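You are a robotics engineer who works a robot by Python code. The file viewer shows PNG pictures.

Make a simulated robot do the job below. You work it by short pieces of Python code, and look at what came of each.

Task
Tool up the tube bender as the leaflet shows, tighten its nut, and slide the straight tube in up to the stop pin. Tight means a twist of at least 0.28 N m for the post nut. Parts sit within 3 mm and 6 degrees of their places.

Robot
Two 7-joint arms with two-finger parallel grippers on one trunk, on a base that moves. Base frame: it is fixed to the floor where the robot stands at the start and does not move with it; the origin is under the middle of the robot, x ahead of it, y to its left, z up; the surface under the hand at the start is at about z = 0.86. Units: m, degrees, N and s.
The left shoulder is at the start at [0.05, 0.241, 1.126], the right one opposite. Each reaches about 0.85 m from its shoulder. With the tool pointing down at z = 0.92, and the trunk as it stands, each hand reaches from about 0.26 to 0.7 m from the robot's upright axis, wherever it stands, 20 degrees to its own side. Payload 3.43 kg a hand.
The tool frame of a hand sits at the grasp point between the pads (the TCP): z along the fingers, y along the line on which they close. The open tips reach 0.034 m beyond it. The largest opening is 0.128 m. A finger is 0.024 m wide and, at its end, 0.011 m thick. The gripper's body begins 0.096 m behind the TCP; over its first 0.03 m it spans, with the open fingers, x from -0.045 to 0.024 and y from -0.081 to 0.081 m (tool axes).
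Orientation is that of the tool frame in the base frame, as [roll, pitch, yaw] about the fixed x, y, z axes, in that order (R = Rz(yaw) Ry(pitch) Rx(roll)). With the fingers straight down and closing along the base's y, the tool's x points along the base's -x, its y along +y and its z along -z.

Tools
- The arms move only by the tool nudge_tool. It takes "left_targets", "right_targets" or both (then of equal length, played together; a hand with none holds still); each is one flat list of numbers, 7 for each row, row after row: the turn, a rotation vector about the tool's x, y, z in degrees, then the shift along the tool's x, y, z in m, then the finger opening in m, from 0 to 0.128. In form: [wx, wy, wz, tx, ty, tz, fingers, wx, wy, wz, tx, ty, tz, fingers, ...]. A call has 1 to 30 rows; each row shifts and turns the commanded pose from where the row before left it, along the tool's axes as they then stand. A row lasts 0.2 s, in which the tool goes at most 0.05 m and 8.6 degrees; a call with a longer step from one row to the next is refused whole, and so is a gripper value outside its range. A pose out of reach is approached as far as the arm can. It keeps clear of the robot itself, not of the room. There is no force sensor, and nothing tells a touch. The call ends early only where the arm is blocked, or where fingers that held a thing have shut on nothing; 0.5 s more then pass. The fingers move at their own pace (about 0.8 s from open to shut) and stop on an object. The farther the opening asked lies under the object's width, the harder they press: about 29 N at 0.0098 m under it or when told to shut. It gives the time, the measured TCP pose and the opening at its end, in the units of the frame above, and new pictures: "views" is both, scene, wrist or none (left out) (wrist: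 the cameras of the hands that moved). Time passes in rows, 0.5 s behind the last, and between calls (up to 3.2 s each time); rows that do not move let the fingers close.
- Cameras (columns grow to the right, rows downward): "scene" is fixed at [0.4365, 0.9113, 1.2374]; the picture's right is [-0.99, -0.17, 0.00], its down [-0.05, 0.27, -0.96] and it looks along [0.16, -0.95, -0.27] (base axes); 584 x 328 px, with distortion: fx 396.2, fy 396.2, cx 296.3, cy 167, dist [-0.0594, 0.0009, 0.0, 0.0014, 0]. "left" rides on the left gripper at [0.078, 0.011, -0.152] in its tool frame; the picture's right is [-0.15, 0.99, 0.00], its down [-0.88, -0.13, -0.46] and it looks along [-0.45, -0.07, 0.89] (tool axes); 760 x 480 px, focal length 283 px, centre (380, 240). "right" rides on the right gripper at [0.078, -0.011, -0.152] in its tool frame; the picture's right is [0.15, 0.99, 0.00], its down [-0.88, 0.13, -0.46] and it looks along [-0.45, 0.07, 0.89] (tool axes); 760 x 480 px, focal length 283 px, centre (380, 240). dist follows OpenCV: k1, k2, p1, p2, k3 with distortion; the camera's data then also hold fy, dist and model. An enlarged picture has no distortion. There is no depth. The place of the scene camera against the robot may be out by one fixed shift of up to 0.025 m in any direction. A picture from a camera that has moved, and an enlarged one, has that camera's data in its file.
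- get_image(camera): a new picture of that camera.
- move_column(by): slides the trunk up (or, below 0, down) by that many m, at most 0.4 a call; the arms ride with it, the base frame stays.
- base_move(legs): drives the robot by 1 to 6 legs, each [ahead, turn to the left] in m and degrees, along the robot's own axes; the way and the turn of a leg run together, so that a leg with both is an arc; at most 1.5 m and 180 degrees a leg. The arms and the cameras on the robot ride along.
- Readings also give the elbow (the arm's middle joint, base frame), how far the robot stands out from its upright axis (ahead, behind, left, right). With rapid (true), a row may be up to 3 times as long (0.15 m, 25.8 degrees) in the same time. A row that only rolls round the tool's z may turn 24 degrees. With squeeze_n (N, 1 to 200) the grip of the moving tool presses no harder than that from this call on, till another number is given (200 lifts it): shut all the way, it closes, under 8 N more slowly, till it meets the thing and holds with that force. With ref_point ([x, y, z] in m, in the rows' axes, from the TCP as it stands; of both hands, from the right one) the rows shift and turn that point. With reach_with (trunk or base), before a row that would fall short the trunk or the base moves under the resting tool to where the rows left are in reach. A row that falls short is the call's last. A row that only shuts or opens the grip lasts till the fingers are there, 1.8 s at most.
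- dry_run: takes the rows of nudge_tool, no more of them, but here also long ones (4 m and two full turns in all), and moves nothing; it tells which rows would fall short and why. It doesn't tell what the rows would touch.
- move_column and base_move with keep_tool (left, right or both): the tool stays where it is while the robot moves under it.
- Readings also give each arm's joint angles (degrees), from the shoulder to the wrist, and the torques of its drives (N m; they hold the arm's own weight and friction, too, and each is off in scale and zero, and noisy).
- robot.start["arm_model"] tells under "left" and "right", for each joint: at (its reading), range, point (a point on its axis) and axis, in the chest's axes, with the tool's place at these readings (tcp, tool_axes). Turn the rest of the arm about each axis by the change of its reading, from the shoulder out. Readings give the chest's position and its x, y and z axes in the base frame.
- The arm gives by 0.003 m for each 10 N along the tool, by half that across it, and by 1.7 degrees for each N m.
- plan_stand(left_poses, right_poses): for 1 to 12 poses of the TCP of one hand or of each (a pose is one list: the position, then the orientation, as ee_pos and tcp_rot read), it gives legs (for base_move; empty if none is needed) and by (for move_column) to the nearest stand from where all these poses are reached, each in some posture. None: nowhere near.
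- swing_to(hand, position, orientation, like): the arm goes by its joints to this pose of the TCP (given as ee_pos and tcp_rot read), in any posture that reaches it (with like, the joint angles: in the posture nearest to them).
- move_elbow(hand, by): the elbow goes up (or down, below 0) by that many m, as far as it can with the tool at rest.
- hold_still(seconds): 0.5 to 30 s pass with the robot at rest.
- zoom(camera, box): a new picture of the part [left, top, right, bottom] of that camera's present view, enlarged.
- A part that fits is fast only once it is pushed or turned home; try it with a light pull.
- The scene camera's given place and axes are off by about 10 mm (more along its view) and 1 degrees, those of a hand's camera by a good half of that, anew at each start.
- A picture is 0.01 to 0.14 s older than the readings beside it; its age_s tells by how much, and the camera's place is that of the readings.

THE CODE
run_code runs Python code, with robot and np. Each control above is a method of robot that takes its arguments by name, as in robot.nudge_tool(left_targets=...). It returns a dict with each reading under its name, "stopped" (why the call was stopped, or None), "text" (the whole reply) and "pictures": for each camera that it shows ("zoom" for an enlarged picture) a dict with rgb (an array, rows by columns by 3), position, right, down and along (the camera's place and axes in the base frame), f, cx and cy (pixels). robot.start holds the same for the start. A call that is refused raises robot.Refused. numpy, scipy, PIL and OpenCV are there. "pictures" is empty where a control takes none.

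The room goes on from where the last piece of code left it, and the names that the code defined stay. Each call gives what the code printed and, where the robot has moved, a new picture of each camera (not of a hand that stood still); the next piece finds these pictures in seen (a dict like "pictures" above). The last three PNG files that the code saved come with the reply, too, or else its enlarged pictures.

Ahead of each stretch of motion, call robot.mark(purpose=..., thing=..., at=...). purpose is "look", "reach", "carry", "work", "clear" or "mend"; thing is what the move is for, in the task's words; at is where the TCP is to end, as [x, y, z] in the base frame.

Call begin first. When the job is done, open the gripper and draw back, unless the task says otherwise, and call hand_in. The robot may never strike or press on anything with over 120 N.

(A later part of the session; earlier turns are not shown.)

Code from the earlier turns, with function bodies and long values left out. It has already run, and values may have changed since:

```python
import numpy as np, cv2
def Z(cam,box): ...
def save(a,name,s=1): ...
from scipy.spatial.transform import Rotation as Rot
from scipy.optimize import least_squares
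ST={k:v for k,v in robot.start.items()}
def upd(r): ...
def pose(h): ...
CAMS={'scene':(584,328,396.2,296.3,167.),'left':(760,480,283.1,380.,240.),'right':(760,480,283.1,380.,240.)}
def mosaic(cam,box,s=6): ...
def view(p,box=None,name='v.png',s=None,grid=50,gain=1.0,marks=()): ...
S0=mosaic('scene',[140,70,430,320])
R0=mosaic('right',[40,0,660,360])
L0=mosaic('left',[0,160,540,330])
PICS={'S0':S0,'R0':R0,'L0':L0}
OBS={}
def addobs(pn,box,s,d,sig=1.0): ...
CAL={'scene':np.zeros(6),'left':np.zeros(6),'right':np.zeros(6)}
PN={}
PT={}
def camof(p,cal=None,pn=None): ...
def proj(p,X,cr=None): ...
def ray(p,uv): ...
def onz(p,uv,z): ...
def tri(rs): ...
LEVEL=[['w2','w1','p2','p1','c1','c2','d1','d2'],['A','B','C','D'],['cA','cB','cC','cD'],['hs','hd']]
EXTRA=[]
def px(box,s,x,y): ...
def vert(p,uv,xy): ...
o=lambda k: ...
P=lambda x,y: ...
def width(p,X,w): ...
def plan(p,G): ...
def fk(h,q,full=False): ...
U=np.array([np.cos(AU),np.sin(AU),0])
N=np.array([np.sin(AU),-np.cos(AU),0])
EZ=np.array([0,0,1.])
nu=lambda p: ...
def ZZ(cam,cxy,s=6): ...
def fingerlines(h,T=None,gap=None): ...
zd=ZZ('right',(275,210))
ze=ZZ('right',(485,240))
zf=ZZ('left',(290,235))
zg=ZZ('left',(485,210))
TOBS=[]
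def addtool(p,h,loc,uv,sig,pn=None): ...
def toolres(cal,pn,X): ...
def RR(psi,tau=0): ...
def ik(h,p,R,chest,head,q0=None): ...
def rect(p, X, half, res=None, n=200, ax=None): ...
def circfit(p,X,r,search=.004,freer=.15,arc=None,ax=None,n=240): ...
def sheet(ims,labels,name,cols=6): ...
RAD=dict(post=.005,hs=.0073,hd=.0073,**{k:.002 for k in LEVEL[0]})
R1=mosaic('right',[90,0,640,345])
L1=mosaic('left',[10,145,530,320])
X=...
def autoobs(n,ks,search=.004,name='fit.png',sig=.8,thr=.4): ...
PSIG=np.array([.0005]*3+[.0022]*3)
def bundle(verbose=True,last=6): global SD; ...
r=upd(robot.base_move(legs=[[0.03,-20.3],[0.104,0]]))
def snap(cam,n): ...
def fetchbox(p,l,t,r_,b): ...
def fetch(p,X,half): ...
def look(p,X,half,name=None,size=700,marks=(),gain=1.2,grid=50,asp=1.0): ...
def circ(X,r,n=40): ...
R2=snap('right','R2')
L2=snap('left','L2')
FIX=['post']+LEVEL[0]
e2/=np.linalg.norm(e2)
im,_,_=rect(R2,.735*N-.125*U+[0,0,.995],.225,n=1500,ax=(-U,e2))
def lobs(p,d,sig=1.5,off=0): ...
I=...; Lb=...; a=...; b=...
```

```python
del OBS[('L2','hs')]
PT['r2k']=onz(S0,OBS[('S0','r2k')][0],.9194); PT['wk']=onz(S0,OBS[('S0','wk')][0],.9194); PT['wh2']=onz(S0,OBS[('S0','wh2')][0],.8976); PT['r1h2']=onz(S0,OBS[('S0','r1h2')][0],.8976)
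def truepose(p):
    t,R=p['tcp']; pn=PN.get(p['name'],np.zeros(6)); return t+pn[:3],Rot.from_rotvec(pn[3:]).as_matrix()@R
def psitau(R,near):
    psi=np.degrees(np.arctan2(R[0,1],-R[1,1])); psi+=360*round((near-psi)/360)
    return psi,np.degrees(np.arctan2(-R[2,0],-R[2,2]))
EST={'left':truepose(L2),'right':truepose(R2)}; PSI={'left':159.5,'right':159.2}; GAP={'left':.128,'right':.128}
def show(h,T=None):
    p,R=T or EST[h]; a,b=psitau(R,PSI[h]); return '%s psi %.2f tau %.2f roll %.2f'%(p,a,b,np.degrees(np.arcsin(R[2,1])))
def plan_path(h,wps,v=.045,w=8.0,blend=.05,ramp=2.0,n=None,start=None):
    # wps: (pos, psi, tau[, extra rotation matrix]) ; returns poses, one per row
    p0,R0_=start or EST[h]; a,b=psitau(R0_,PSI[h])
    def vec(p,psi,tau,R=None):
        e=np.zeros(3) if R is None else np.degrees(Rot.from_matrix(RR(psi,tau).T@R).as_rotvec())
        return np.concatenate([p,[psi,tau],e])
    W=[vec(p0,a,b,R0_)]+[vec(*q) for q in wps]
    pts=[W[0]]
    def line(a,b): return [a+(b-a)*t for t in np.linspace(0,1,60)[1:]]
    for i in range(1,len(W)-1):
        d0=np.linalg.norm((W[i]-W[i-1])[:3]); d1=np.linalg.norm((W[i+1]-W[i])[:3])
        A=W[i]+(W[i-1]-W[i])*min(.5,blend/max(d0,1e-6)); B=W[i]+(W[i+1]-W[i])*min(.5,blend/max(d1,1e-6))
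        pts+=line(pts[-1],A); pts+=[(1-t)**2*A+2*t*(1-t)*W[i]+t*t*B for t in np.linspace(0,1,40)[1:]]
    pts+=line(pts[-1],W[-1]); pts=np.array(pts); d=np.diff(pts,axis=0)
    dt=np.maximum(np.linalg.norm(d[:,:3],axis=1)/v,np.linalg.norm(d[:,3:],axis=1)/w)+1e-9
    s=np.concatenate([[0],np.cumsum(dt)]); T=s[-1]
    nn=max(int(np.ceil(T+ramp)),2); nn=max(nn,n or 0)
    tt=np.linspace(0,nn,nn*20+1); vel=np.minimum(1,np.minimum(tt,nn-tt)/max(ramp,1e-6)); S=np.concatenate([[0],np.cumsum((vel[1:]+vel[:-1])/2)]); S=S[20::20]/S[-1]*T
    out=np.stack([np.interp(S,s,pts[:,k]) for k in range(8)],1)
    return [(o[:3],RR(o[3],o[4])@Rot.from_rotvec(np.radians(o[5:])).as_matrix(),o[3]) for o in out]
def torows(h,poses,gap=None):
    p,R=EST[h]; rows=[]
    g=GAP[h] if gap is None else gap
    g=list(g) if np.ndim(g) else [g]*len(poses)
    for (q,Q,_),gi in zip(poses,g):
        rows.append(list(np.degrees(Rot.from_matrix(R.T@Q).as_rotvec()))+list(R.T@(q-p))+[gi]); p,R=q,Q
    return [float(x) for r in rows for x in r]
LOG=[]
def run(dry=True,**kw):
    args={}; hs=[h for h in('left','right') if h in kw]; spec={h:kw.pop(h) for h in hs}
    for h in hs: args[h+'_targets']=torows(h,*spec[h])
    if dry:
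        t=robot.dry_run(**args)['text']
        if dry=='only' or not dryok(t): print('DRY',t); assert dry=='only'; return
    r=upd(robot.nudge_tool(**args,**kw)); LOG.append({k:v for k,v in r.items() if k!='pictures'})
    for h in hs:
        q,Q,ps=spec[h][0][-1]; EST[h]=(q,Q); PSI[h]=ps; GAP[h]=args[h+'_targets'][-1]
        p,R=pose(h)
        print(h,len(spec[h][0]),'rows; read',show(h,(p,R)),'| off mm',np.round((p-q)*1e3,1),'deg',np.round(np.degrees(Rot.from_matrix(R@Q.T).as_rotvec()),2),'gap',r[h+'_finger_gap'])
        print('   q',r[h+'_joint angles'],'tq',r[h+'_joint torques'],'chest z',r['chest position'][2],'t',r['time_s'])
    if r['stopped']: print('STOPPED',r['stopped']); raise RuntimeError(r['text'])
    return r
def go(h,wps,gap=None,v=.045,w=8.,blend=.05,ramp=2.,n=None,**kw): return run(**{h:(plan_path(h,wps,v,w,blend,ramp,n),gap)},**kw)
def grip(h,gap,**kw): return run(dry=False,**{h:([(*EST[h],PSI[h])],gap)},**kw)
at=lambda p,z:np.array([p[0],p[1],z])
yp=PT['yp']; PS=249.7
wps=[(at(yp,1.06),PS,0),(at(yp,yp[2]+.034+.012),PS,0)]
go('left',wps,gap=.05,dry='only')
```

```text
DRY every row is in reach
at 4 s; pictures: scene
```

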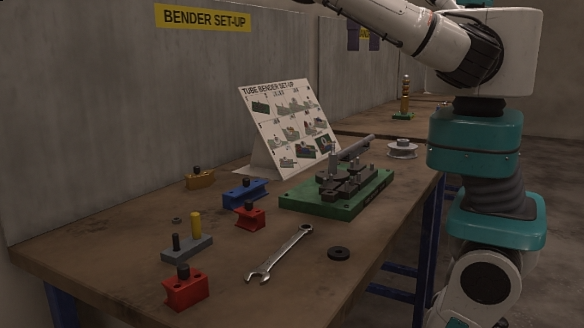

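```python
dryok=lambda t:t.strip().startswith('every row is in reach')
def mark(purpose,thing,p): robot.mark(purpose=purpose,thing=thing,at=[round(float(x),4) for x in p])
mark('reach','stop pin',at(yp,yp[2]+.034-.026))
r=go('left',wps,gap=.05)
L3=snap('left','L3'); S3=snap('scene','S3')
autoobs('L3',['yp','bp','r1k','nut','r1h1'],search=.005,name='a.png',sig=2)
bundle(last=2); print(show('left',truepose(L3)),PT['yp'])
a=look(L3,EST['left'][0]-[0,0,.034],.045,marks=fingerlines('left',truepose(L3))); b=look(S3,EST['left'][0]-[0,0,.034],.06,marks=fingerlines('left',truepose(L3)),gain=2); save(np.hstack([a,b]),'b.png')
```

```text
left 15 rows; read [0.7376 0.2514 0.973 ] psi 249.70 tau -0.20 roll -0.10 | off mm [ 0.9 -2.3 -2.7] deg [-0.22 -0.02  0.  ] gap 0.0501
   q [98.4, 70.7, -102.4, 82.1, -86.6, 85.9, -78.7] tq [10.2, -1.78, 5.87, -0.83, -0.18, 0.07, -0.14] chest z 1.2163 t 7.8
scene [ 2.2  12.17  3.02] [-0.57  0.29  0.58] sd [1.28 1.03 1.34]
left [-3.92  3.64 -8.73] [0.47 0.03 0.23] sd [0.48 0.53 0.57]
right [ 0.29 -1.27  5.6 ] [ 0.08 -0.17 -0.7 ] sd [0.43 0.47 0.51]
L2 15 rms 0.37 worst r1h1 0.8 [0.34 0.62 0.64] [0.04 0.03 0.08]
L3 3 rms 0.79 worst nut 1.0 [-0.45 -0.19  0.09] [-0.05  0.01 -0.03]
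[0.7372 0.2512 0.9731] psi 249.67 tau -0.25 roll -0.10 [0.7394 0.2557 0.9285]
at 8 s; pictures: scene, left, a.png, b.png
```

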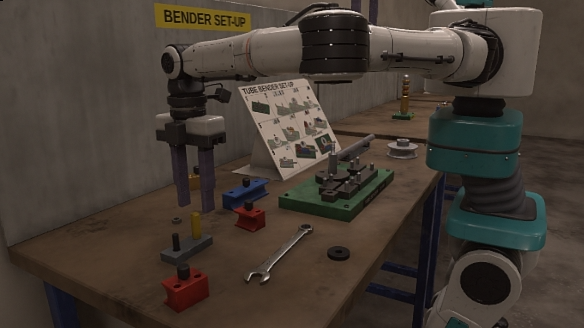

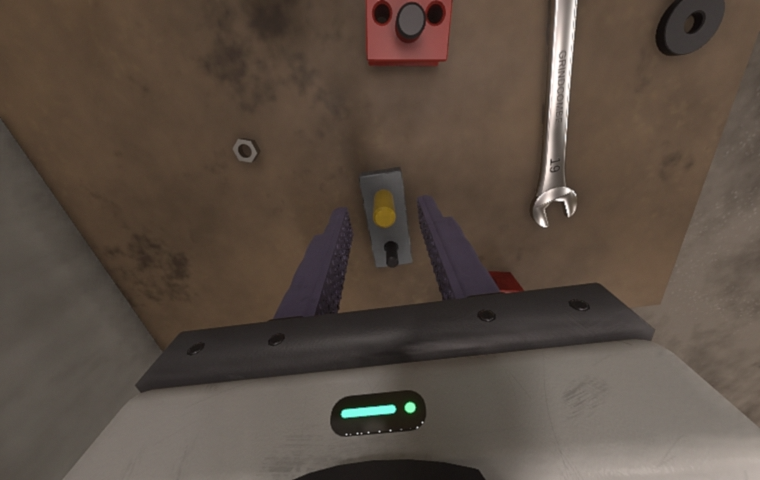

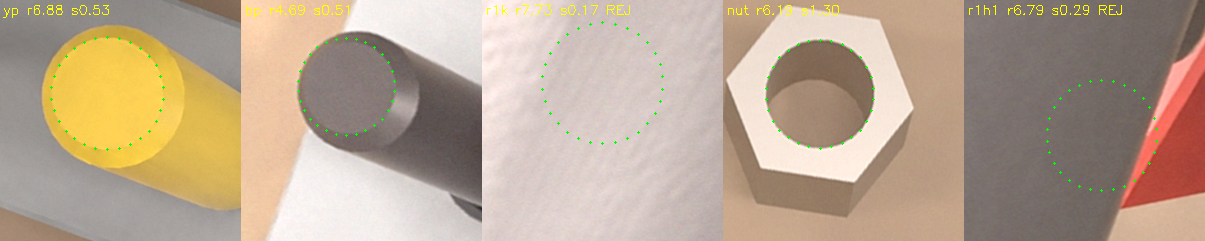

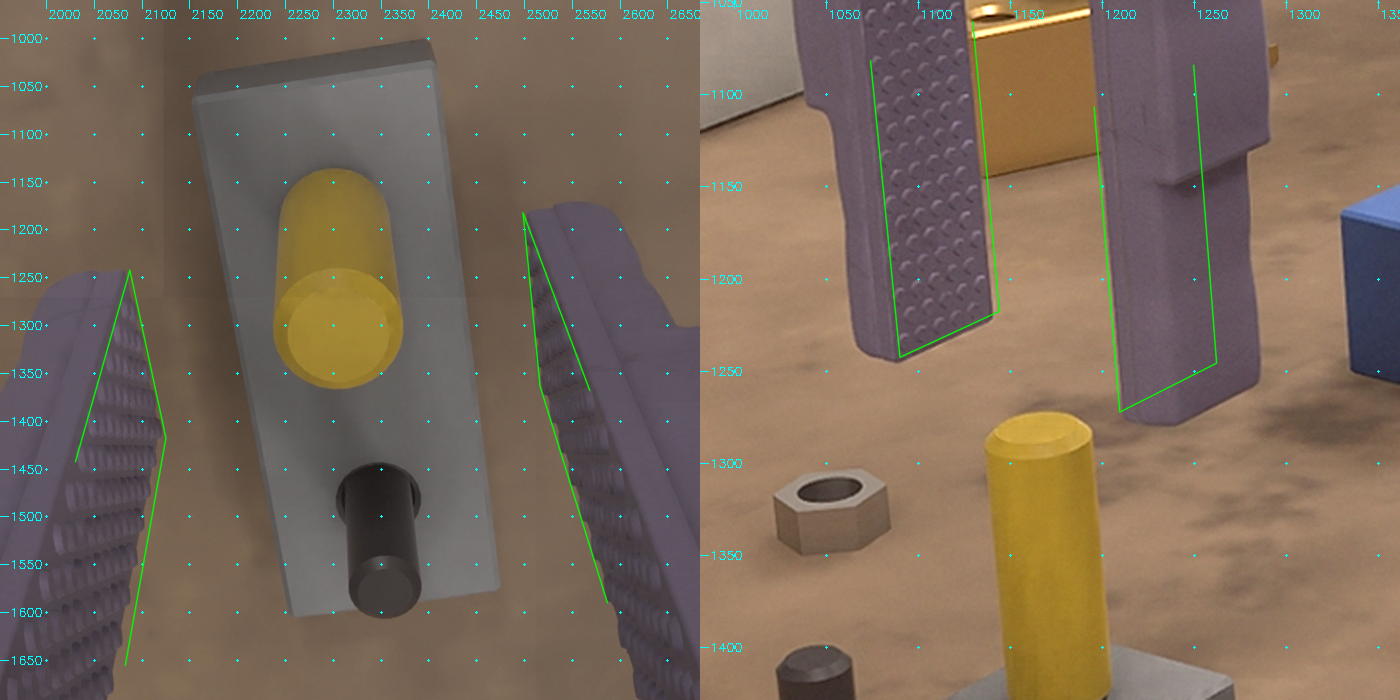

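```python
print(show('left',pose('left')),ST['time_s'])
autoobs('L3',['r2k','r2h1','wash'],search=.004,name='a.png',sig=2.5)
bundle(last=1); EST['left']=truepose(L3); yp=PT['yp'].copy(); print(yp,PT['hs'],PT['post'],np.linalg.norm(PT['p1']-PT['p2']))
go('left',[(at(yp,yp[2]+.034-.026),PS,0)],v=.015,gap=.036)
L4=snap('left','L4')
a,b=autoobs('L4',['yp','bp','nut'],search=.003,name='b.png',sig=2.5)
bundle(last=1); print(show('left',truepose(L4)),PT['yp'])
```

```text
[0.7376 0.2514 0.973 ] psi 249.70 tau -0.20 roll -0.10 7.8
scene [ 1.9  12.4   2.71] [-0.57  0.3   0.58] sd [1.26 1.   1.29]
left [-3.89  3.84 -8.97] [0.51 0.04 0.23] sd [0.46 0.5  0.53]
right [ 0.26 -1.21  5.52] [ 0.09 -0.17 -0.69] sd [0.43 0.47 0.51]
L3 6 rms 0.88 worst r2h1 1.4 [-0.51 -0.2   0.18] [-0.06  0.02  0.01]
[0.7394 0.2558 0.9284] [0.4984 0.0494 0.9081] [ 0.5034 -0.0973  0.9892] 0.09977746449395564
left 5 rows; read [0.7412 0.2567 0.9357] psi 249.70 tau 0.40 roll 0.40 | off mm [ 1.8  0.9 -0.7] deg [0.51 0.24 0.  ] gap 0.0363
   q [93.9, 69.7, -103.4, 79.9, -87.2, 81.0, -79.9] tq [10.46, -1.29, 5.66, -0.67, -0.16, 0.13, -0.09] chest z 1.2163 t 9.0
scene [ 2.49 12.37  2.78] [-0.57  0.28  0.55] sd [1.2  0.99 1.18]
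left [-3.97  3.93 -9.  ] [0.53 0.05 0.2 ] sd [0.45 0.49 0.52]
right [ 0.2  -1.13  5.55] [ 0.12 -0.15 -0.71] sd [0.43 0.46 0.51]
L4 3 rms 0.63 worst nut 1.0 [ 0.37 -0.34  0.15] [-0.03 -0.03 -0.  ]
[0.7416 0.2564 0.9358] psi 249.70 tau 0.38 roll 0.36 [0.7389 0.256  0.9283]
at 9 s; pictures: scene, left, a.png, b.png
```

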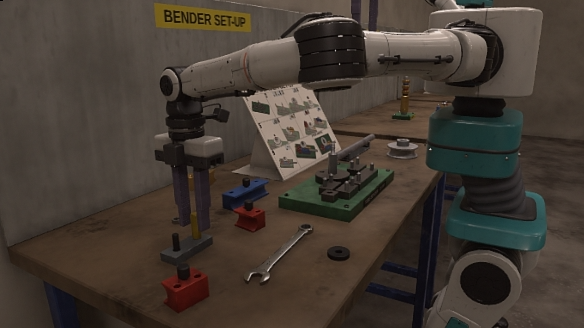

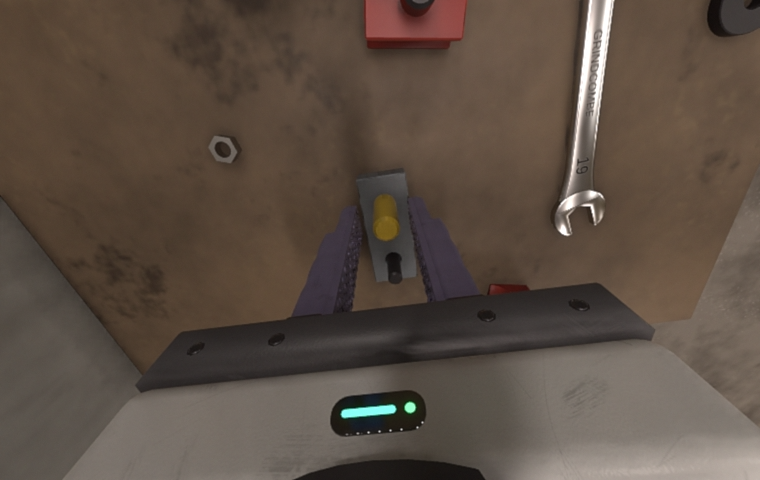

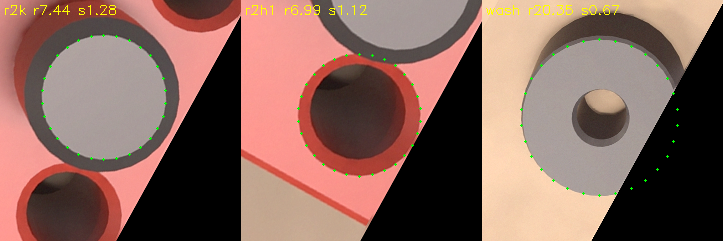

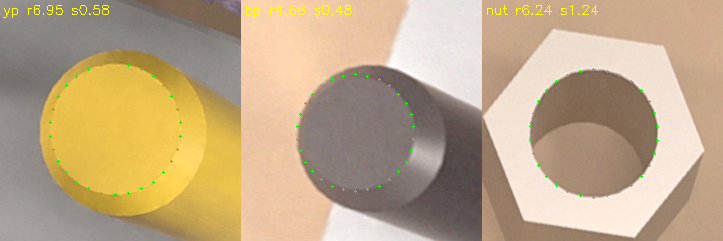

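```python
OBS.pop(('L3','wash'))
EST['left']=truepose(L4); yp=PT['yp'].copy()
go('left',[(at(yp,yp[2]+.034-.027),PS,0)],v=.015,gap=.026)
```

```text
left 3 rows; read [0.7372 0.2565 0.9366] psi 249.60 tau -0.10 roll 0.00 | off mm [-1.7  0.5  1.3] deg [-0.09  0.03 -0.1 ] gap 0.0264
   q [93.9, 70.4, -103.3, 80.9, -87.0, 80.7, -79.8] tq [10.53, -0.94, 5.78, -0.45, -0.16, 0.18, -0.02] chest z 1.2163 t 9.9
at 10 s; pictures: scene, left
```

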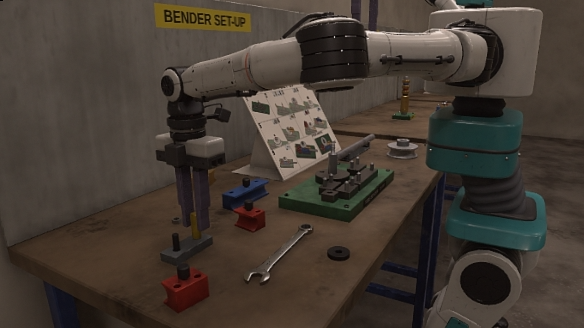

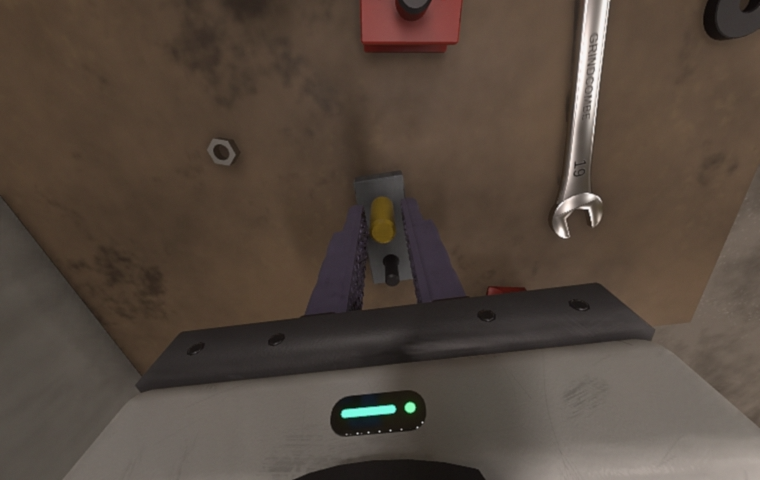

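```python
r=upd(robot.get_image(camera='left')); print(show('left',pose('left')),r['time_s'])
r=upd(robot.hold_still(seconds=0.6)); print(show('left',pose('left')),r['time_s'],r['left_joint angles'],r['left_joint torques'])
L5=snap('left','L5')
a,b=autoobs('L5',['yp','bp','nut'],search=.003,name=None,sig=2.5)
bundle(last=1); print(show('left',truepose(L5)),PT['yp'])
```

```text
Traceback (most recent call last):
  File "code21", line 2, in <module>
    r=upd(robot.get_image(camera='left')); print(show('left',pose('left')),r['time_s'])
                                                                           ~^^^^^^^^^^
KeyError: 'time_s'
at 10 s; pictures: none, as the robot has not moved
```

```python
print(r.keys(), r['text'])
for p in (L2,L3,L4,L0,L1):
    t,R=p['tcp']; C=np.array([p['right'],p['down'],p['along']]).T; print(p['name'],R.T@(p['position']-t),np.degrees(Rot.from_matrix(R.T@C).as_rotvec()))
for p in (R0,R1,R2):
    t,R=p['tcp']; C=np.array([p['right'],p['down'],p['along']]).T; print(p['name'],R.T@(p['position']-t),np.degrees(Rot.from_matrix(R.T@C).as_rotvec()))
p=r['pictures']['left']; t,R=pose('left'); C=np.array([p['right'],p['down'],p['along']]).T; print('now',R.T@(p['position']-t),np.degrees(Rot.from_matrix(R.T@C).as_rotvec()))
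r=upd(robot.hold_still(seconds=0.6)); print(show('left',pose('left')),r['time_s'],r['left_joint angles'],r['left_joint torques'])
L5=snap('left','L5')
a,b=autoobs('L5',['yp','bp','nut'],search=.003,name=None,sig=2.5)
bundle(last=1); print(show('left',truepose(L5)),PT['yp'])
```

```text
dict_keys(['stopped', 'text', 'taken', 'pictures']) taken
L2 [ 0.0773  0.0112 -0.1506] [-20.0265 -23.2566  96.3824]
L3 [ 0.0778  0.012  -0.1518] [-20.1474 -23.2909  96.4067]
L4 [ 0.0771  0.0136 -0.1524] [-19.8388 -23.2689  96.4578]
L0 [ 0.078   0.0126 -0.1534] [-20.0954 -23.3     96.3063]
L1 [ 0.0786  0.0117 -0.151 ] [-20.0067 -23.3255  96.3481]
R0 [ 0.0764 -0.012  -0.1535] [-22.1592 -19.2825  79.9987]
R1 [ 0.0768 -0.0105 -0.1539] [-22.2838 -19.2874  79.9178]
R2 [ 0.0772 -0.0121 -0.1522] [-22.3703 -19.2586  79.7837]
now [ 0.0763  0.0119 -0.1516] [-20.0286 -23.2203  96.3576]
[0.7372 0.2567 0.9366] psi 249.60 tau -0.10 roll 0.00 10.5 [93.9, 70.4, -103.3, 80.9, -87.0, 80.7, -79.8] [10.54, -1.7, 5.83, -0.8, -0.12, 0.15, -0.09]
scene [ 2.66 12.35  2.41] [-0.58  0.27  0.54] sd [1.17 1.   1.12]
left [-4.03  3.85 -9.01] [0.52 0.06 0.22] sd [0.46 0.5  0.53]
right [ 0.17 -1.17  5.6 ] [ 0.11 -0.14 -0.73] sd [0.43 0.45 0.51]
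L5 3 rms 0.65 worst nut 1.0 [-0.04 -0.54 -0.02] [-0.03 -0.   -0.03]
[0.7372 0.2562 0.9366] psi 249.57 tau -0.13 roll -0.02 [0.739  0.2563 0.9283]
at 10 s; pictures: scene, 202_zoom.png, 203_zoom.png, 204_zoom.png
```

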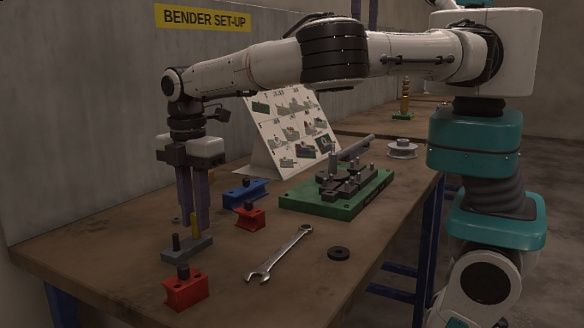

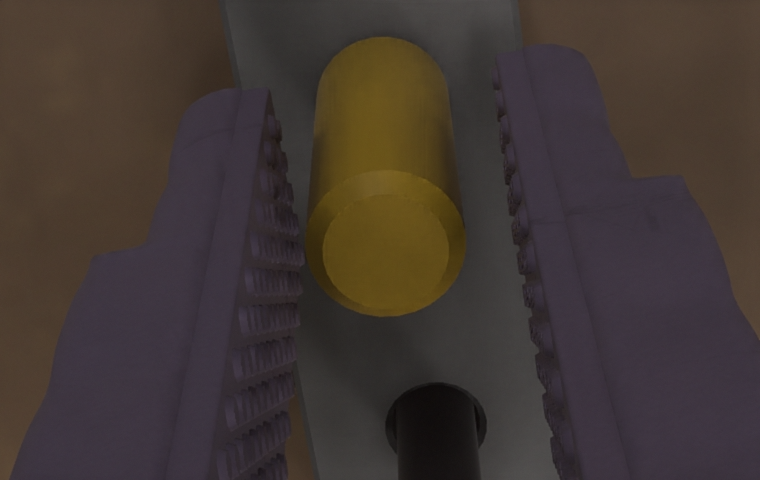

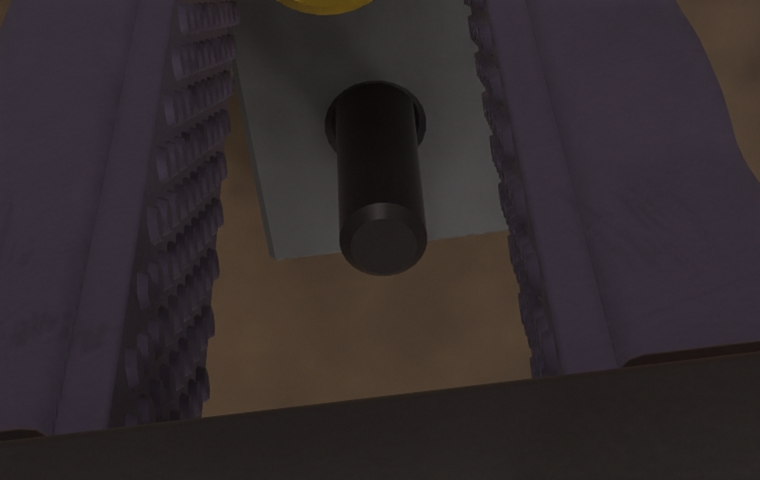

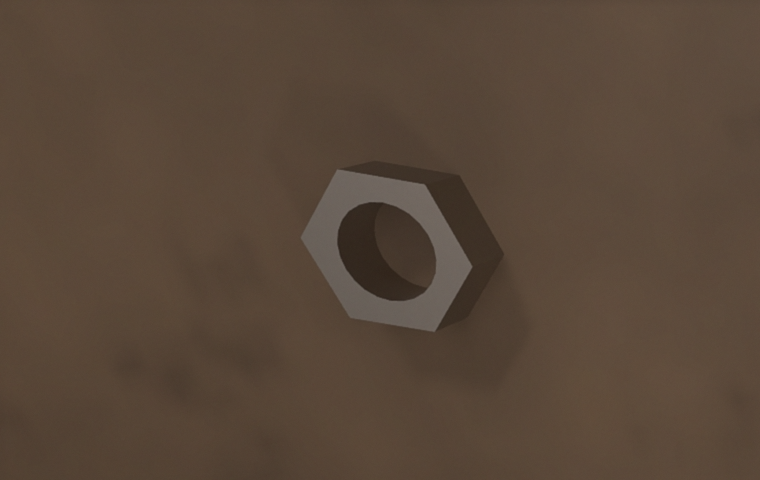

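```python
MOUNT={'left':(np.array([.0778,.0114,-.152]),Rot.from_rotvec(np.radians([-20.03,-23.28,96.37])).as_matrix()),'right':(np.array([.0778,-.0114,-.152]),Rot.from_rotvec(np.radians([-22.27,-19.28,79.9])).as_matrix())}
def fuse(p):
    if p['cam']=='scene': return p
    if 'raw' not in p: p['raw']=(p['tcp'],np.array(p['position']),np.array([p['right'],p['down'],p['along']]).T)
    (t,R),c,C=p['raw']; mt,mR=MOUNT[p['cam']]
    R2_=Rot.from_matrix(C).as_matrix()@mR.T
    Rf=Rot.from_rotvec(.55*Rot.from_matrix(R2_@R.T).as_rotvec()).as_matrix()@R
    tf=(t+c-Rf@mt)/2
    p['tcp']=(tf,Rf); p['position']=tf+Rf@mt; p['right'],p['down'],p['along']=(Rf@mR).T
    return p
for p in list(PICS.values())+[zd,ze,zf,zg]: fuse(p)
for i,(p,T,loc,uv,sig,n) in enumerate(TOBS): TOBS[i]=(p,p['tcp'] if p['cam']!='scene' else PICS[n]['tcp'],loc,uv,sig,n)
_snap=snap
def snap(cam,n): return fuse(_snap(cam,n))
PSIG[:]=[.0005]*3+[.0012]*3
# fingertip corners seen from the scene camera and the hand camera over the pin
bx,s=S3['last']; g=.0501/2
for loc,q in (([-.012,-g,.034],(900,360)),([.012,-g,.034],(995,317)),([-.012,g,.034],(1121,415))): TOBS.append((S3,L3['tcp'],np.array(loc),px(bx,s,q[0]-700,q[1]),2.,'L3'))
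PN.clear(); bundle(last=9); print(np.round(toolres(CAL,PN,PT).reshape(-1,2).T,1))
for p in (L2,L3,L4,L5): print(p['name'],show('left',truepose(p)),'| reading-true',np.round((p['raw'][0][0]-truepose(p)[0])*1e3,1))
print(PT['yp'],np.linalg.norm(PT['p1']-PT['p2']))
a=look(L5,PT['yp'],.03,marks=fingerlines('left',truepose(L5))+[circ(PT['yp'],.007)]); b=look(S3,L3['tcp'][0]-[0,0,.034],.06,marks=fingerlines('left',truepose(L3),.0501),gain=2); save(np.hstack([a,b]),'b.png')
```

```text
scene [ 3.08 11.46  2.12] [-0.59  0.24  0.52] sd [1.11 0.92 0.92]
left [-3.07  4.4  -9.81] [0.54 0.04 0.16] sd [0.37 0.44 0.43]
right [-0.74  0.65  4.37] [ 0.17 -0.14 -0.75] sd [0.37 0.38 0.5 ]
R0 26 rms 0.60 worst wash 1.3 [ 0.41 -0.2   0.38] [-0.   -0.07  0.02]
L0 11 rms 0.49 worst A 1.0 [-0.05 -0.04 -0.01] [-0.01 -0.02  0.  ]
R1 17 rms 0.25 worst hd 0.5 [-0.22 -0.1  -0.38] [-0.03  0.02 -0.03]
L1 7 rms 0.10 worst die 0.2 [-0.02 -0.03 -0.11] [ 0.02 -0.   -0.01]
R2 19 rms 0.35 worst hs 1.1 [-0.37  0.61 -0.14] [0.04 0.04 0.02]
L2 15 rms 0.38 worst wash 0.8 [0.21 0.04 0.18] [-0.    0.02  0.07]
L3 5 rms 0.55 worst r2h1 1.0 [-0.6   0.31 -0.05] [ 0.01  0.02 -0.02]
L4 3 rms 0.73 worst nut 1.2 [ 0.29 -0.19  0.23] [-0.01 -0.01 -0.  ]
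L5 3 rms 0.59 worst yp 0.9 [ 0.3  -0.33 -0.08] [-0. -0. -0.]
[[ 1.1  0.6 -0.8 -1.4  0.7  1.3 -0.9 -1.1  0.2  0.8 -0.5  0.8  0.   1.3 -0.4]
 [-0.1  0.6 -0.7  1.  -0.8 -0.1 -0.   1.2 -0.7 -0.6 -0.  -0.9  0.2 -0.6  0.2]]
L2 [ 0.4312 -0.0551  1.2588] psi 159.56 tau 0.07 roll -0.10 | reading-true [-0.4  0.1  0.5]
L3 [0.7367 0.2519 0.9728] psi 249.67 tau -0.16 roll -0.04 | reading-true [ 0.9 -0.5  0.2]
L4 [0.7406 0.2571 0.9361] psi 249.65 tau 0.32 roll 0.34 | reading-true [ 0.6 -0.4 -0.4]
L5 [0.7375 0.2571 0.9363] psi 249.62 tau -0.12 roll 0.03 | reading-true [-0.3 -0.4  0.3]
[0.7389 0.2564 0.9291] 0.09992330899075237
at 10 s; pictures: b.png
```

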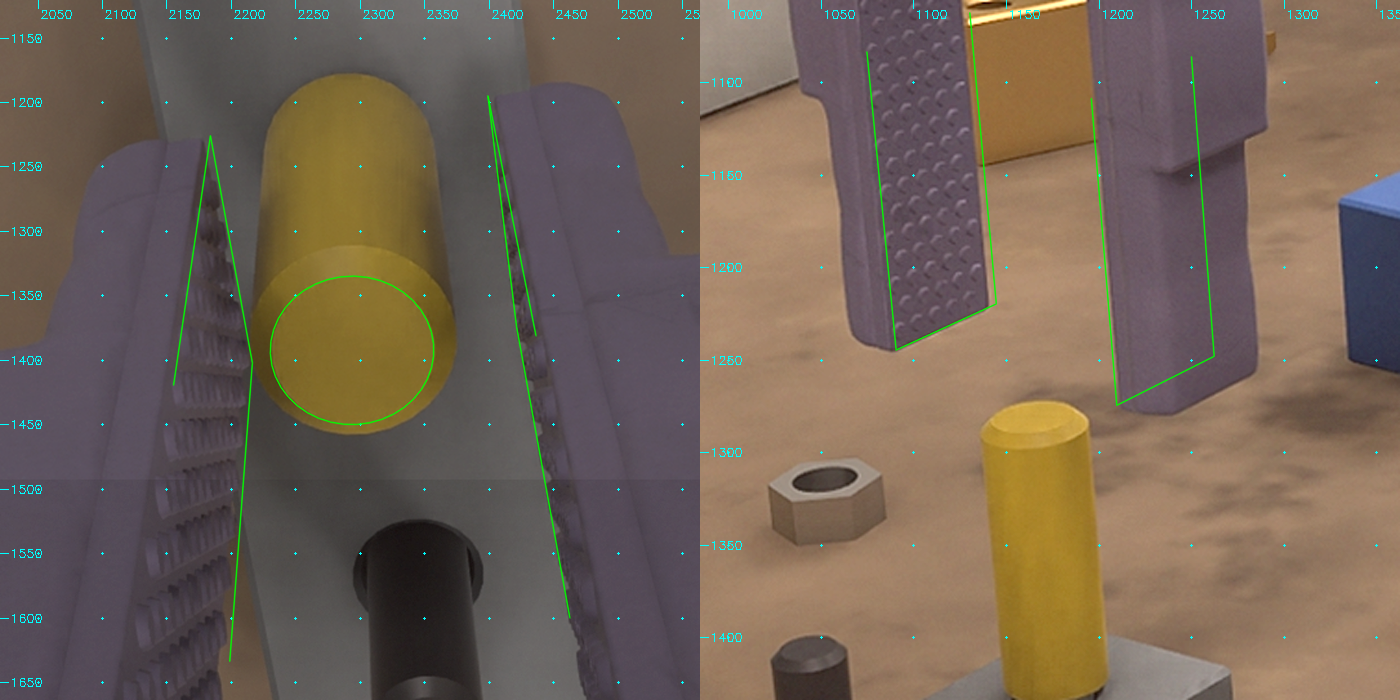

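```python
EST['left']=truepose(L5); yp=PT['yp'].copy(); hs=PT['hs'].copy()
p=EST['left'][0]+.0012*N
run(dry=False,left=([(p,RR(PS),PS)]*2,0.0))
assert ST['left_finger_gap']>.012
mark('carry','stop pin',at(hs,hs[2]+.057))
go('left',[(at(p,1.035),PS,0),(at(hs,1.035),PS,0),(at(hs,hs[2]+.076+.008),PS,0)],blend=.04,v=.035,ramp=3)
cnt=[10]
def loc(h,ks=None,name=None,search=.003,sig=None,v=True,thr=.4):
    cnt[0]+=1; n=h[0].upper()+str(cnt[0]); p=snap(h,n)
    if h=='scene': return p
    p['fit']=autoobs(n,ks,search=search,name=name,sig=sig or (1.5 if p['position'][2]<1.25 else .8),thr=thr)
    pnp(p,v); return p
def pnp(p,v=True):
    n=p['name']; ks=[k for (a,k) in OBS if a==n and k in PT]
    if not ks: PN[n]=np.zeros(6); print(n,'no marks',show(p['cam'],truepose(p))); return
    X=np.array([PT[k] for k in ks]); uv=np.array([OBS[(n,k)][0] for k in ks]); sg=np.array([OBS[(n,k)][1] for k in ks])
    s=least_squares(lambda x:np.concatenate([((proj(p,X,camof(p,None,x))-uv)/sg[:,None]).ravel(),x/PSIG]),np.zeros(6),x_scale=.001,loss='soft_l1',f_scale=1.5)
    PN[n]=s.x; e=np.linalg.norm(proj(p,X)-uv,axis=1)
    if len(ks)>2 and (e/sg).max()>4: print('drop',ks[(e/sg).argmax()],e.max()); del OBS[(n,ks[(e/sg).argmax()])]; return pnp(p,v)
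    if v: print(n,show(p['cam'],truepose(p)),'| pn',np.round(s.x[:3]*1e3,1),np.round(np.degrees(s.x[3:]),2),dict(zip(ks,np.round(e,1).tolist())))
L=loc('left',['c1','c2','d1','d2','hs'],'a.png'); S=loc('scene'); R=loc('right',FIX)
X=hs+[0,0,.02]; mk=[circ(hs,.0073),np.array([hs,hs+[0,0,.08]])]
save(np.hstack([look(L,X,.03,size=520,marks=mk),look(S,X+[0,0,.015],.05,size=520,marks=mk,gain=2),look(R,X+[0,0,.015],.05,size=520,marks=mk)]),'b.png')
```

```text
left 2 rows; read [0.7398 0.2564 0.9371] psi 249.60 tau -0.00 roll -0.40 | off mm [ 1.2 -0.3  0.8] deg [-0.14 -0.38 -0.1 ] gap 0.0167
   q [93.9, 70.5, -103.2, 81.3, -87.4, 80.4, -79.4] tq [10.16, -1.59, 5.62, -0.52, -0.14, 0.14, -0.05] chest z 1.2163 t 11.1
left 16 rows; read [0.4988 0.0507 1.0144] psi 249.60 tau 0.10 roll -0.40 | off mm [ 0.7  1.2 21.6] deg [-0.05 -0.41 -0.1 ] gap 0.0
   q [106.1, 60.1, -99.6, 135.6, -81.7, 87.5, -15.1] tq [8.07, -1.51, 4.59, -1.64, -0.16, 0.05, -0.13] chest z 1.2166 t 14.4
STOPPED stopped in row 15 (left hand): the held thing left the tool; the commanded pose is now the measured one
Traceback (most recent call last):
  File "code24", line 7, in <module>
    go('left',[(at(p,1.035),PS,0),(at(hs,1.035),PS,0),(at(hs,hs[2]+.076+.008),PS,0)],blend=.04,v=.035,ramp=3)
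    ~~^^^^^^^^^^^^^^^^^^^^^^^^^^^^^^^^^^^^^^^^^^^^^^^^^^^^^^^^^^^^^^^^^^^^^^^^^^^^^^^^^^^^^^^^^^^^^^^^^^^^^^^
  File "code17", line 54, in go
    def go(h,wps,gap=None,v=.045,w=8.,blend=.05,ramp=2.,n=None,**kw): return run(**{h:(plan_path(h,wps,v,w,blend,ramp,n),gap)},**kw)
                                                                             ~~~^^^^^^^^^^^^^^^^^^^^^^^^^^^^^^^^^^^^^^^^^^^^^^^^^^^^
  File "code17", line 52, in run
    if r['stopped']: print('STOPPED',r['stopped']); raise RuntimeError(r['text'])
                                                    ^^^^^^^^^^^^^^^^^^^^^^^^^^^^^
RuntimeError: time_s: 14.4
left_ee_pos: [0.4988, 0.0507, 1.0144]
left_tcp_rot: [-179.6, 0.1, -110.4]
left_finger_gap: 0.0
left_joint angles: [106.1, 60.1, -99.6, 135.6, -81.7, 87.5, -15.1]
left_joint torques: [8.07, -1.51, 4.59, -1.64, -0.16, 0.05, -0.13]
left_elbow: [0.506, 0.3486, 1.2584]
right_ee_pos: [0.4319, -0.3598, 1.3164]
right_tcp_rot: [179.9, 0.1, 159.2]
right_finger_gap: 0.1279
right_joint angles: [137.6, 34.2, -95.5, 82.3, -51.8, 115.2, -124.9]
right_joint torques: [10.02, -1.17, 4.46, -2.75, 0.02, -0.04, -0.02]
right_elbow: [0.2059, -0.4991, 1.4126]
left joints allow a turn about the tool's z of: [150.0, -190.0]
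trunk travel left (down, up): [-0.387, 0.014]
robot x, y, heading: [0.1278, -0.0427, -20.5]
stands out: [0.444, 0.28, 0.561, 0.464]
chest position: [0.1248, -0.0411, 1.2166]
chest axes: [[0.9362, -0.3515, 0.0001], [0.3515, 0.9362, -0.0001], [-0.0001, 0.0001, 1.0]]
stopped in row 15 (left hand): the held thing left the tool; the commanded pose is now the measured one
at 14 s; pictures: scene, left
```

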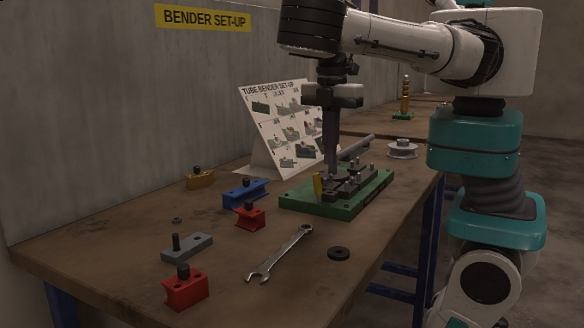

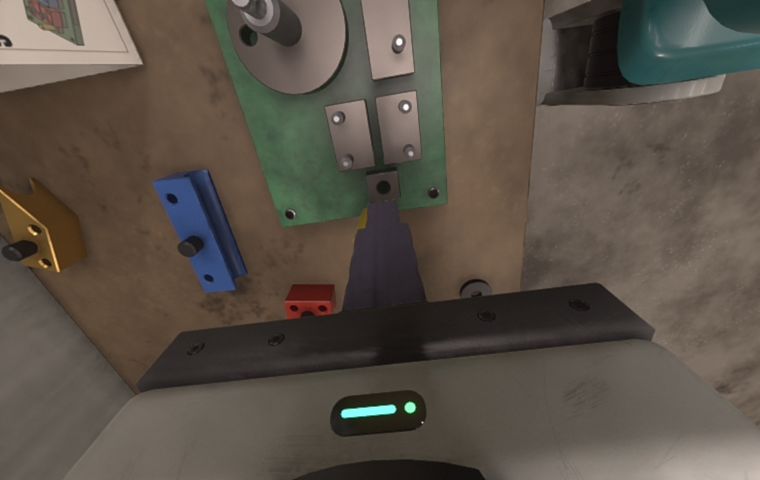

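```python
cnt=[10]
def loc(h,ks=None,name=None,search=.003,sig=None,v=True,thr=.4):
    cnt[0]+=1; n=h[0].upper()+str(cnt[0]); p=snap(h,n)
    if h=='scene': return p
    p['fit']=autoobs(n,ks,search=search,name=name,sig=sig or (1.5 if p['position'][2]<1.25 else .8),thr=thr)
    pnp(p,v); return p
def pnp(p,v=True):
    n=p['name']; ks=[k for (a,k) in OBS if a==n and k in PT]
    if not ks: PN[n]=np.zeros(6); print(n,'no marks',show(p['cam'],truepose(p))); return
    X=np.array([PT[k] for k in ks]); uv=np.array([OBS[(n,k)][0] for k in ks]); sg=np.array([OBS[(n,k)][1] for k in ks])
    s=least_squares(lambda x:np.concatenate([((proj(p,X,camof(p,None,x))-uv)/sg[:,None]).ravel(),x/PSIG]),np.zeros(6),x_scale=.001,loss='soft_l1',f_scale=1.5)
    PN[n]=s.x; e=np.linalg.norm(proj(p,X)-uv,axis=1)
    if len(ks)>2 and (e/sg).max()>4: print('drop',ks[(e/sg).argmax()],e.max()); del OBS[(n,ks[(e/sg).argmax()])]; return pnp(p,v)
    if v: print(n,show(p['cam'],truepose(p)),'| pn',np.round(s.x[:3]*1e3,1),np.round(np.degrees(s.x[3:]),2),dict(zip(ks,np.round(e,1).tolist())))
L=loc('left',['c1','c2','d1','d2','hs','p1'],'a.png'); S=loc('scene'); R=loc('right',FIX)
EST['left']=truepose(L)
X=np.array([.52,.075,.915]); mk=[]
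save(np.hstack([look(L,X,.05,size=520,marks=mk),look(S,X+[0,0,.015],.06,size=520,marks=mk,gain=2),look(R,X+[0,0,.015],.06,size=520,marks=mk)]),'b.png')
look(S,[.745,.28,.89],.08,'c.png',gain=1.6,marks=[PT['bp'],PT['yp'],PT['nut']])
```

```text
L11 [0.4985 0.0506 1.0144] psi 249.59 tau 0.13 roll -0.34 | pn [0.  0.4 0. ] [0.01 0.   0.03] {'c1': 0.2, 'c2': 0.1, 'd1': 0.4, 'd2': 0.4, 'hs': 1.8, 'p1': 0.5}
R13 [ 0.4324 -0.3594  1.3163] psi 159.27 tau 0.08 roll 0.14 | pn [-0.4  0.7 -0.1] [0.03 0.05 0.07] {'post': 0.2, 'w2': 0.3, 'w1': 0.2, 'p2': 0.2, 'p1': 0.1, 'c1': 0.2, 'c2': 0.3, 'd1': 0.1, 'd2': 0.2}
at 15 s; pictures: a.png, b.png, c.png
```

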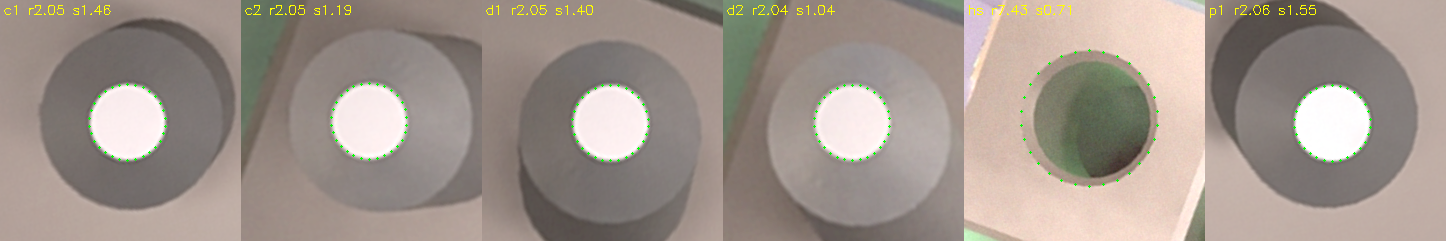

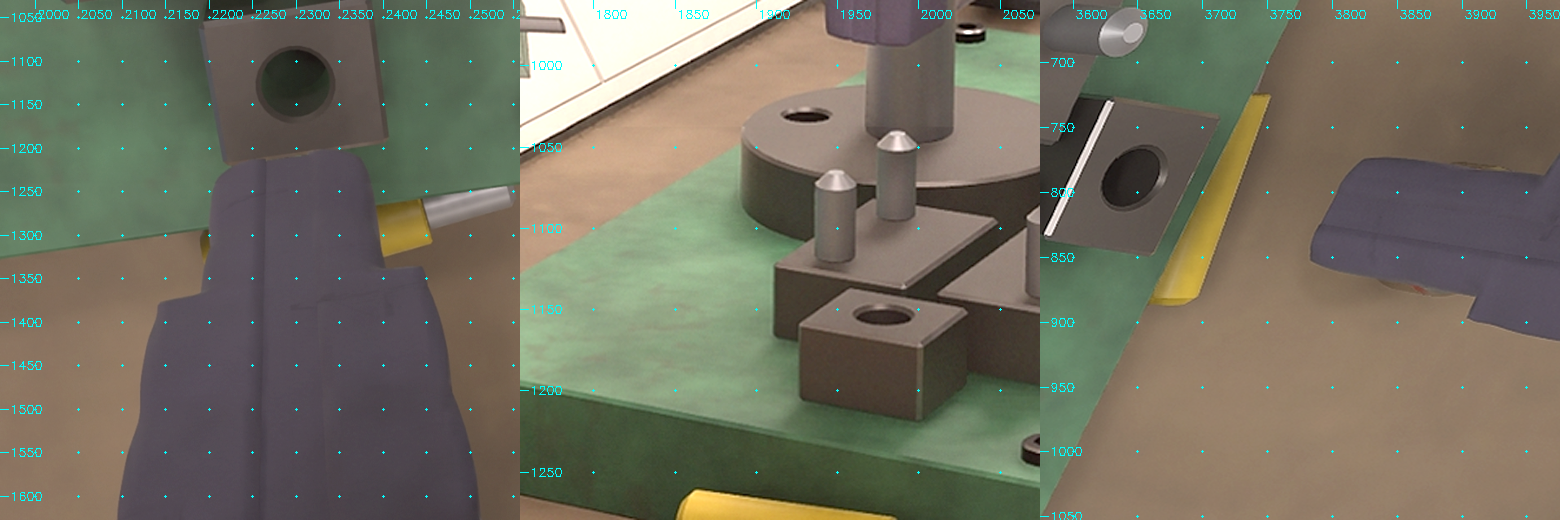

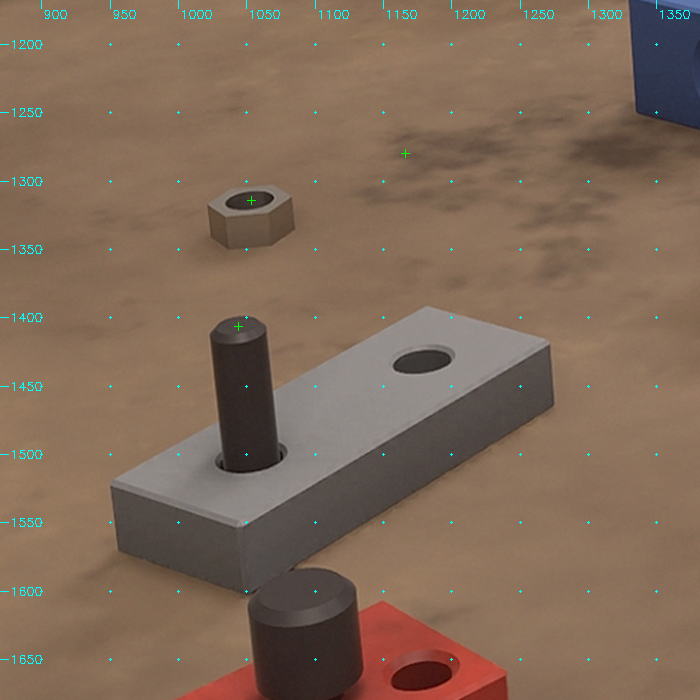

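```python
X=np.array([.51,.10,.869])
look(S,X,.035,'a.png',size=650,gain=1.7,asp=2); print(S['last'])
save(np.hstack([look(L,X,.055,size=700),look(R,X,.055,size=700)]),'b.png')
S_=loc('scene'); look(S_,X,.12,'c.png',size=650,gain=1.7,asp=2)
```

```text
([1745, 1205, 2122, 1393], 3.4574468085106385)
at 15 s; pictures: a.png, b.png, c.png
```

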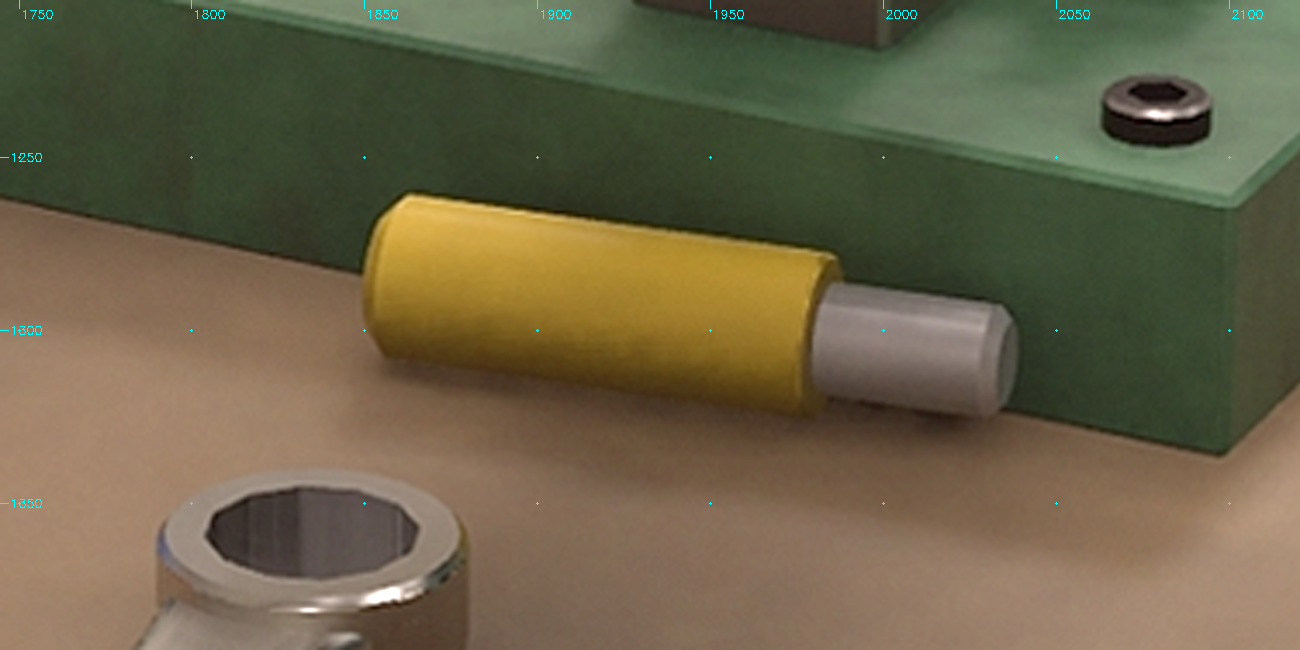

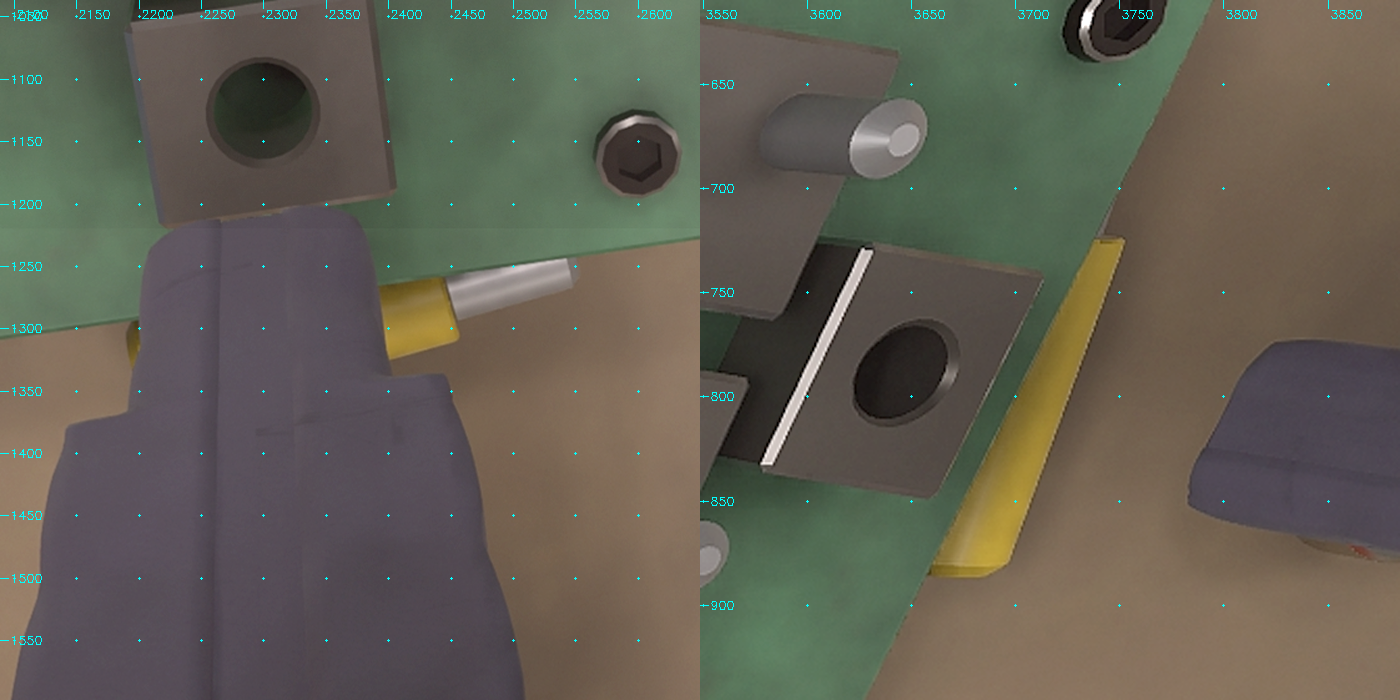

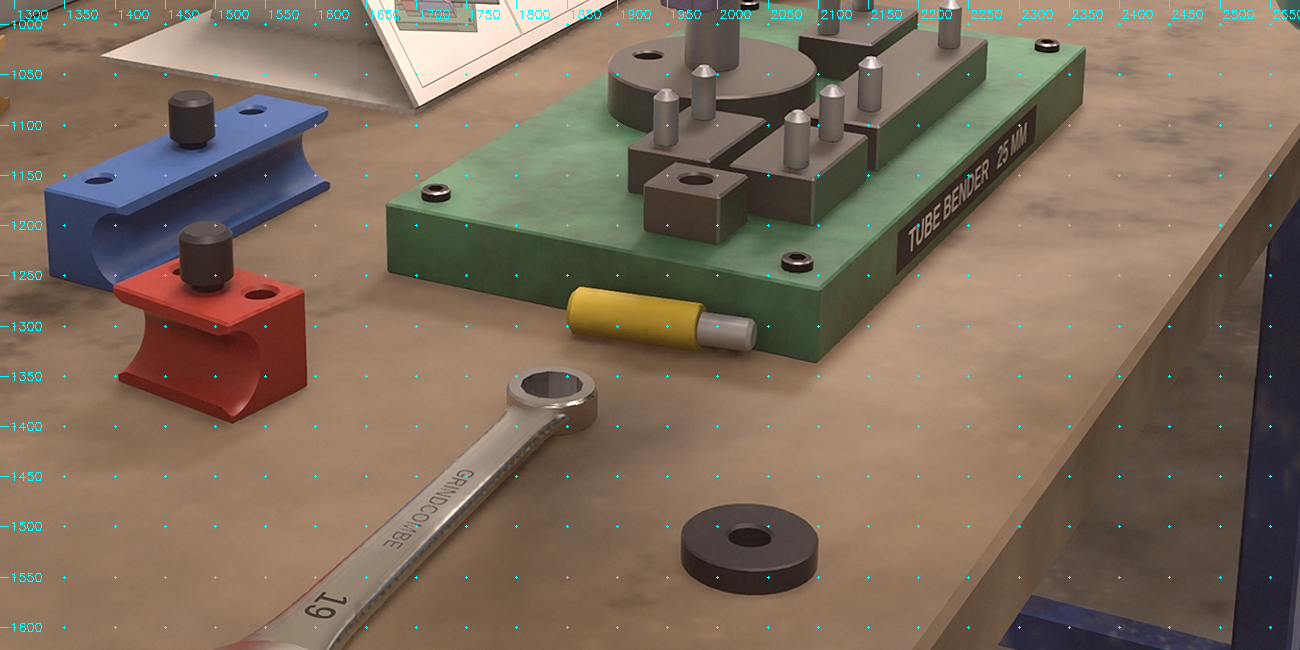

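```python
bundle(last=2)
TZ=PT['bh1'][2]-.037; print('TZ',TZ,vert(S0,px([800,420],1400/760,847,916),PT['cB']))
P=lambda x,y:px([1745,1205],3.45745,x,y)
for nm,q in (('top',(385,275)),('shoulder',(826,335)),('end',(1007,362))):
    e=onz(S,P(*q),TZ+.009); print(nm,e,nu(e)); PT['ly_'+nm]=e
print('plate',nu(PT['cB']),nu(PT['cC']),'hs',nu(PT['hs']),'ring',nu(PT['ring']),'wash',nu(PT['wash']))
bx,s=L['last']; print('L: shoulder edge',nu(onz(L,px(bx,s,458,340),TZ+.012)),'end',nu(onz(L,px(bx,s,580,270),TZ+.013)),'top',nu(onz(L,px(bx,s,127,335),TZ+.016)))
bx,s=R['last']; print('R: far edge',nu(onz(R,px(bx,s,1124-700,241),TZ+.015)),nu(onz(R,px(bx,s,1009-700,561),TZ+.015)))
```

```text
scene [ 3.27 11.55  1.99] [-0.58  0.22  0.52] sd [1.08 0.91 0.91]
left [-3.11  4.39 -9.84] [0.53 0.04 0.14] sd [0.36 0.43 0.41]
right [-0.77  0.66  4.24] [ 0.17 -0.13 -0.78] sd [0.36 0.37 0.49]
L11 6 rms 0.53 worst hs 1.2 [0.05 0.27 0.04] [0.01 0.   0.02]
R13 9 rms 0.18 worst c2 0.3 [-0.27  0.47 -0.1 ] [0.02 0.03 0.05]
TZ 0.8594599449394558 [0.4489 0.103  0.8593]
top [0.5408 0.0886 0.8685] [0.4764 0.2709 0.8685]
shoulder [0.492  0.0978 0.8685] [0.4274 0.2626 0.8685]
end [0.4724 0.1021 0.8685] [0.4075 0.2598 0.8685]
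plate [0.3854 0.2525 0.8883] [0.5692 0.254  0.8883] hs [0.4502 0.2193 0.9087] ring [0.449  0.3376 0.8711] wash [0.3486 0.3971 0.8677]
L: shoulder edge [0.4269 0.2704 0.8715] end [0.4074 0.2613 0.8725] top [0.4772 0.2604 0.8755]
R: far edge [0.4272 0.2686 0.8745] [0.4738 0.2759 0.8745]
at 15 s; pictures: none, as the robot has not moved
```

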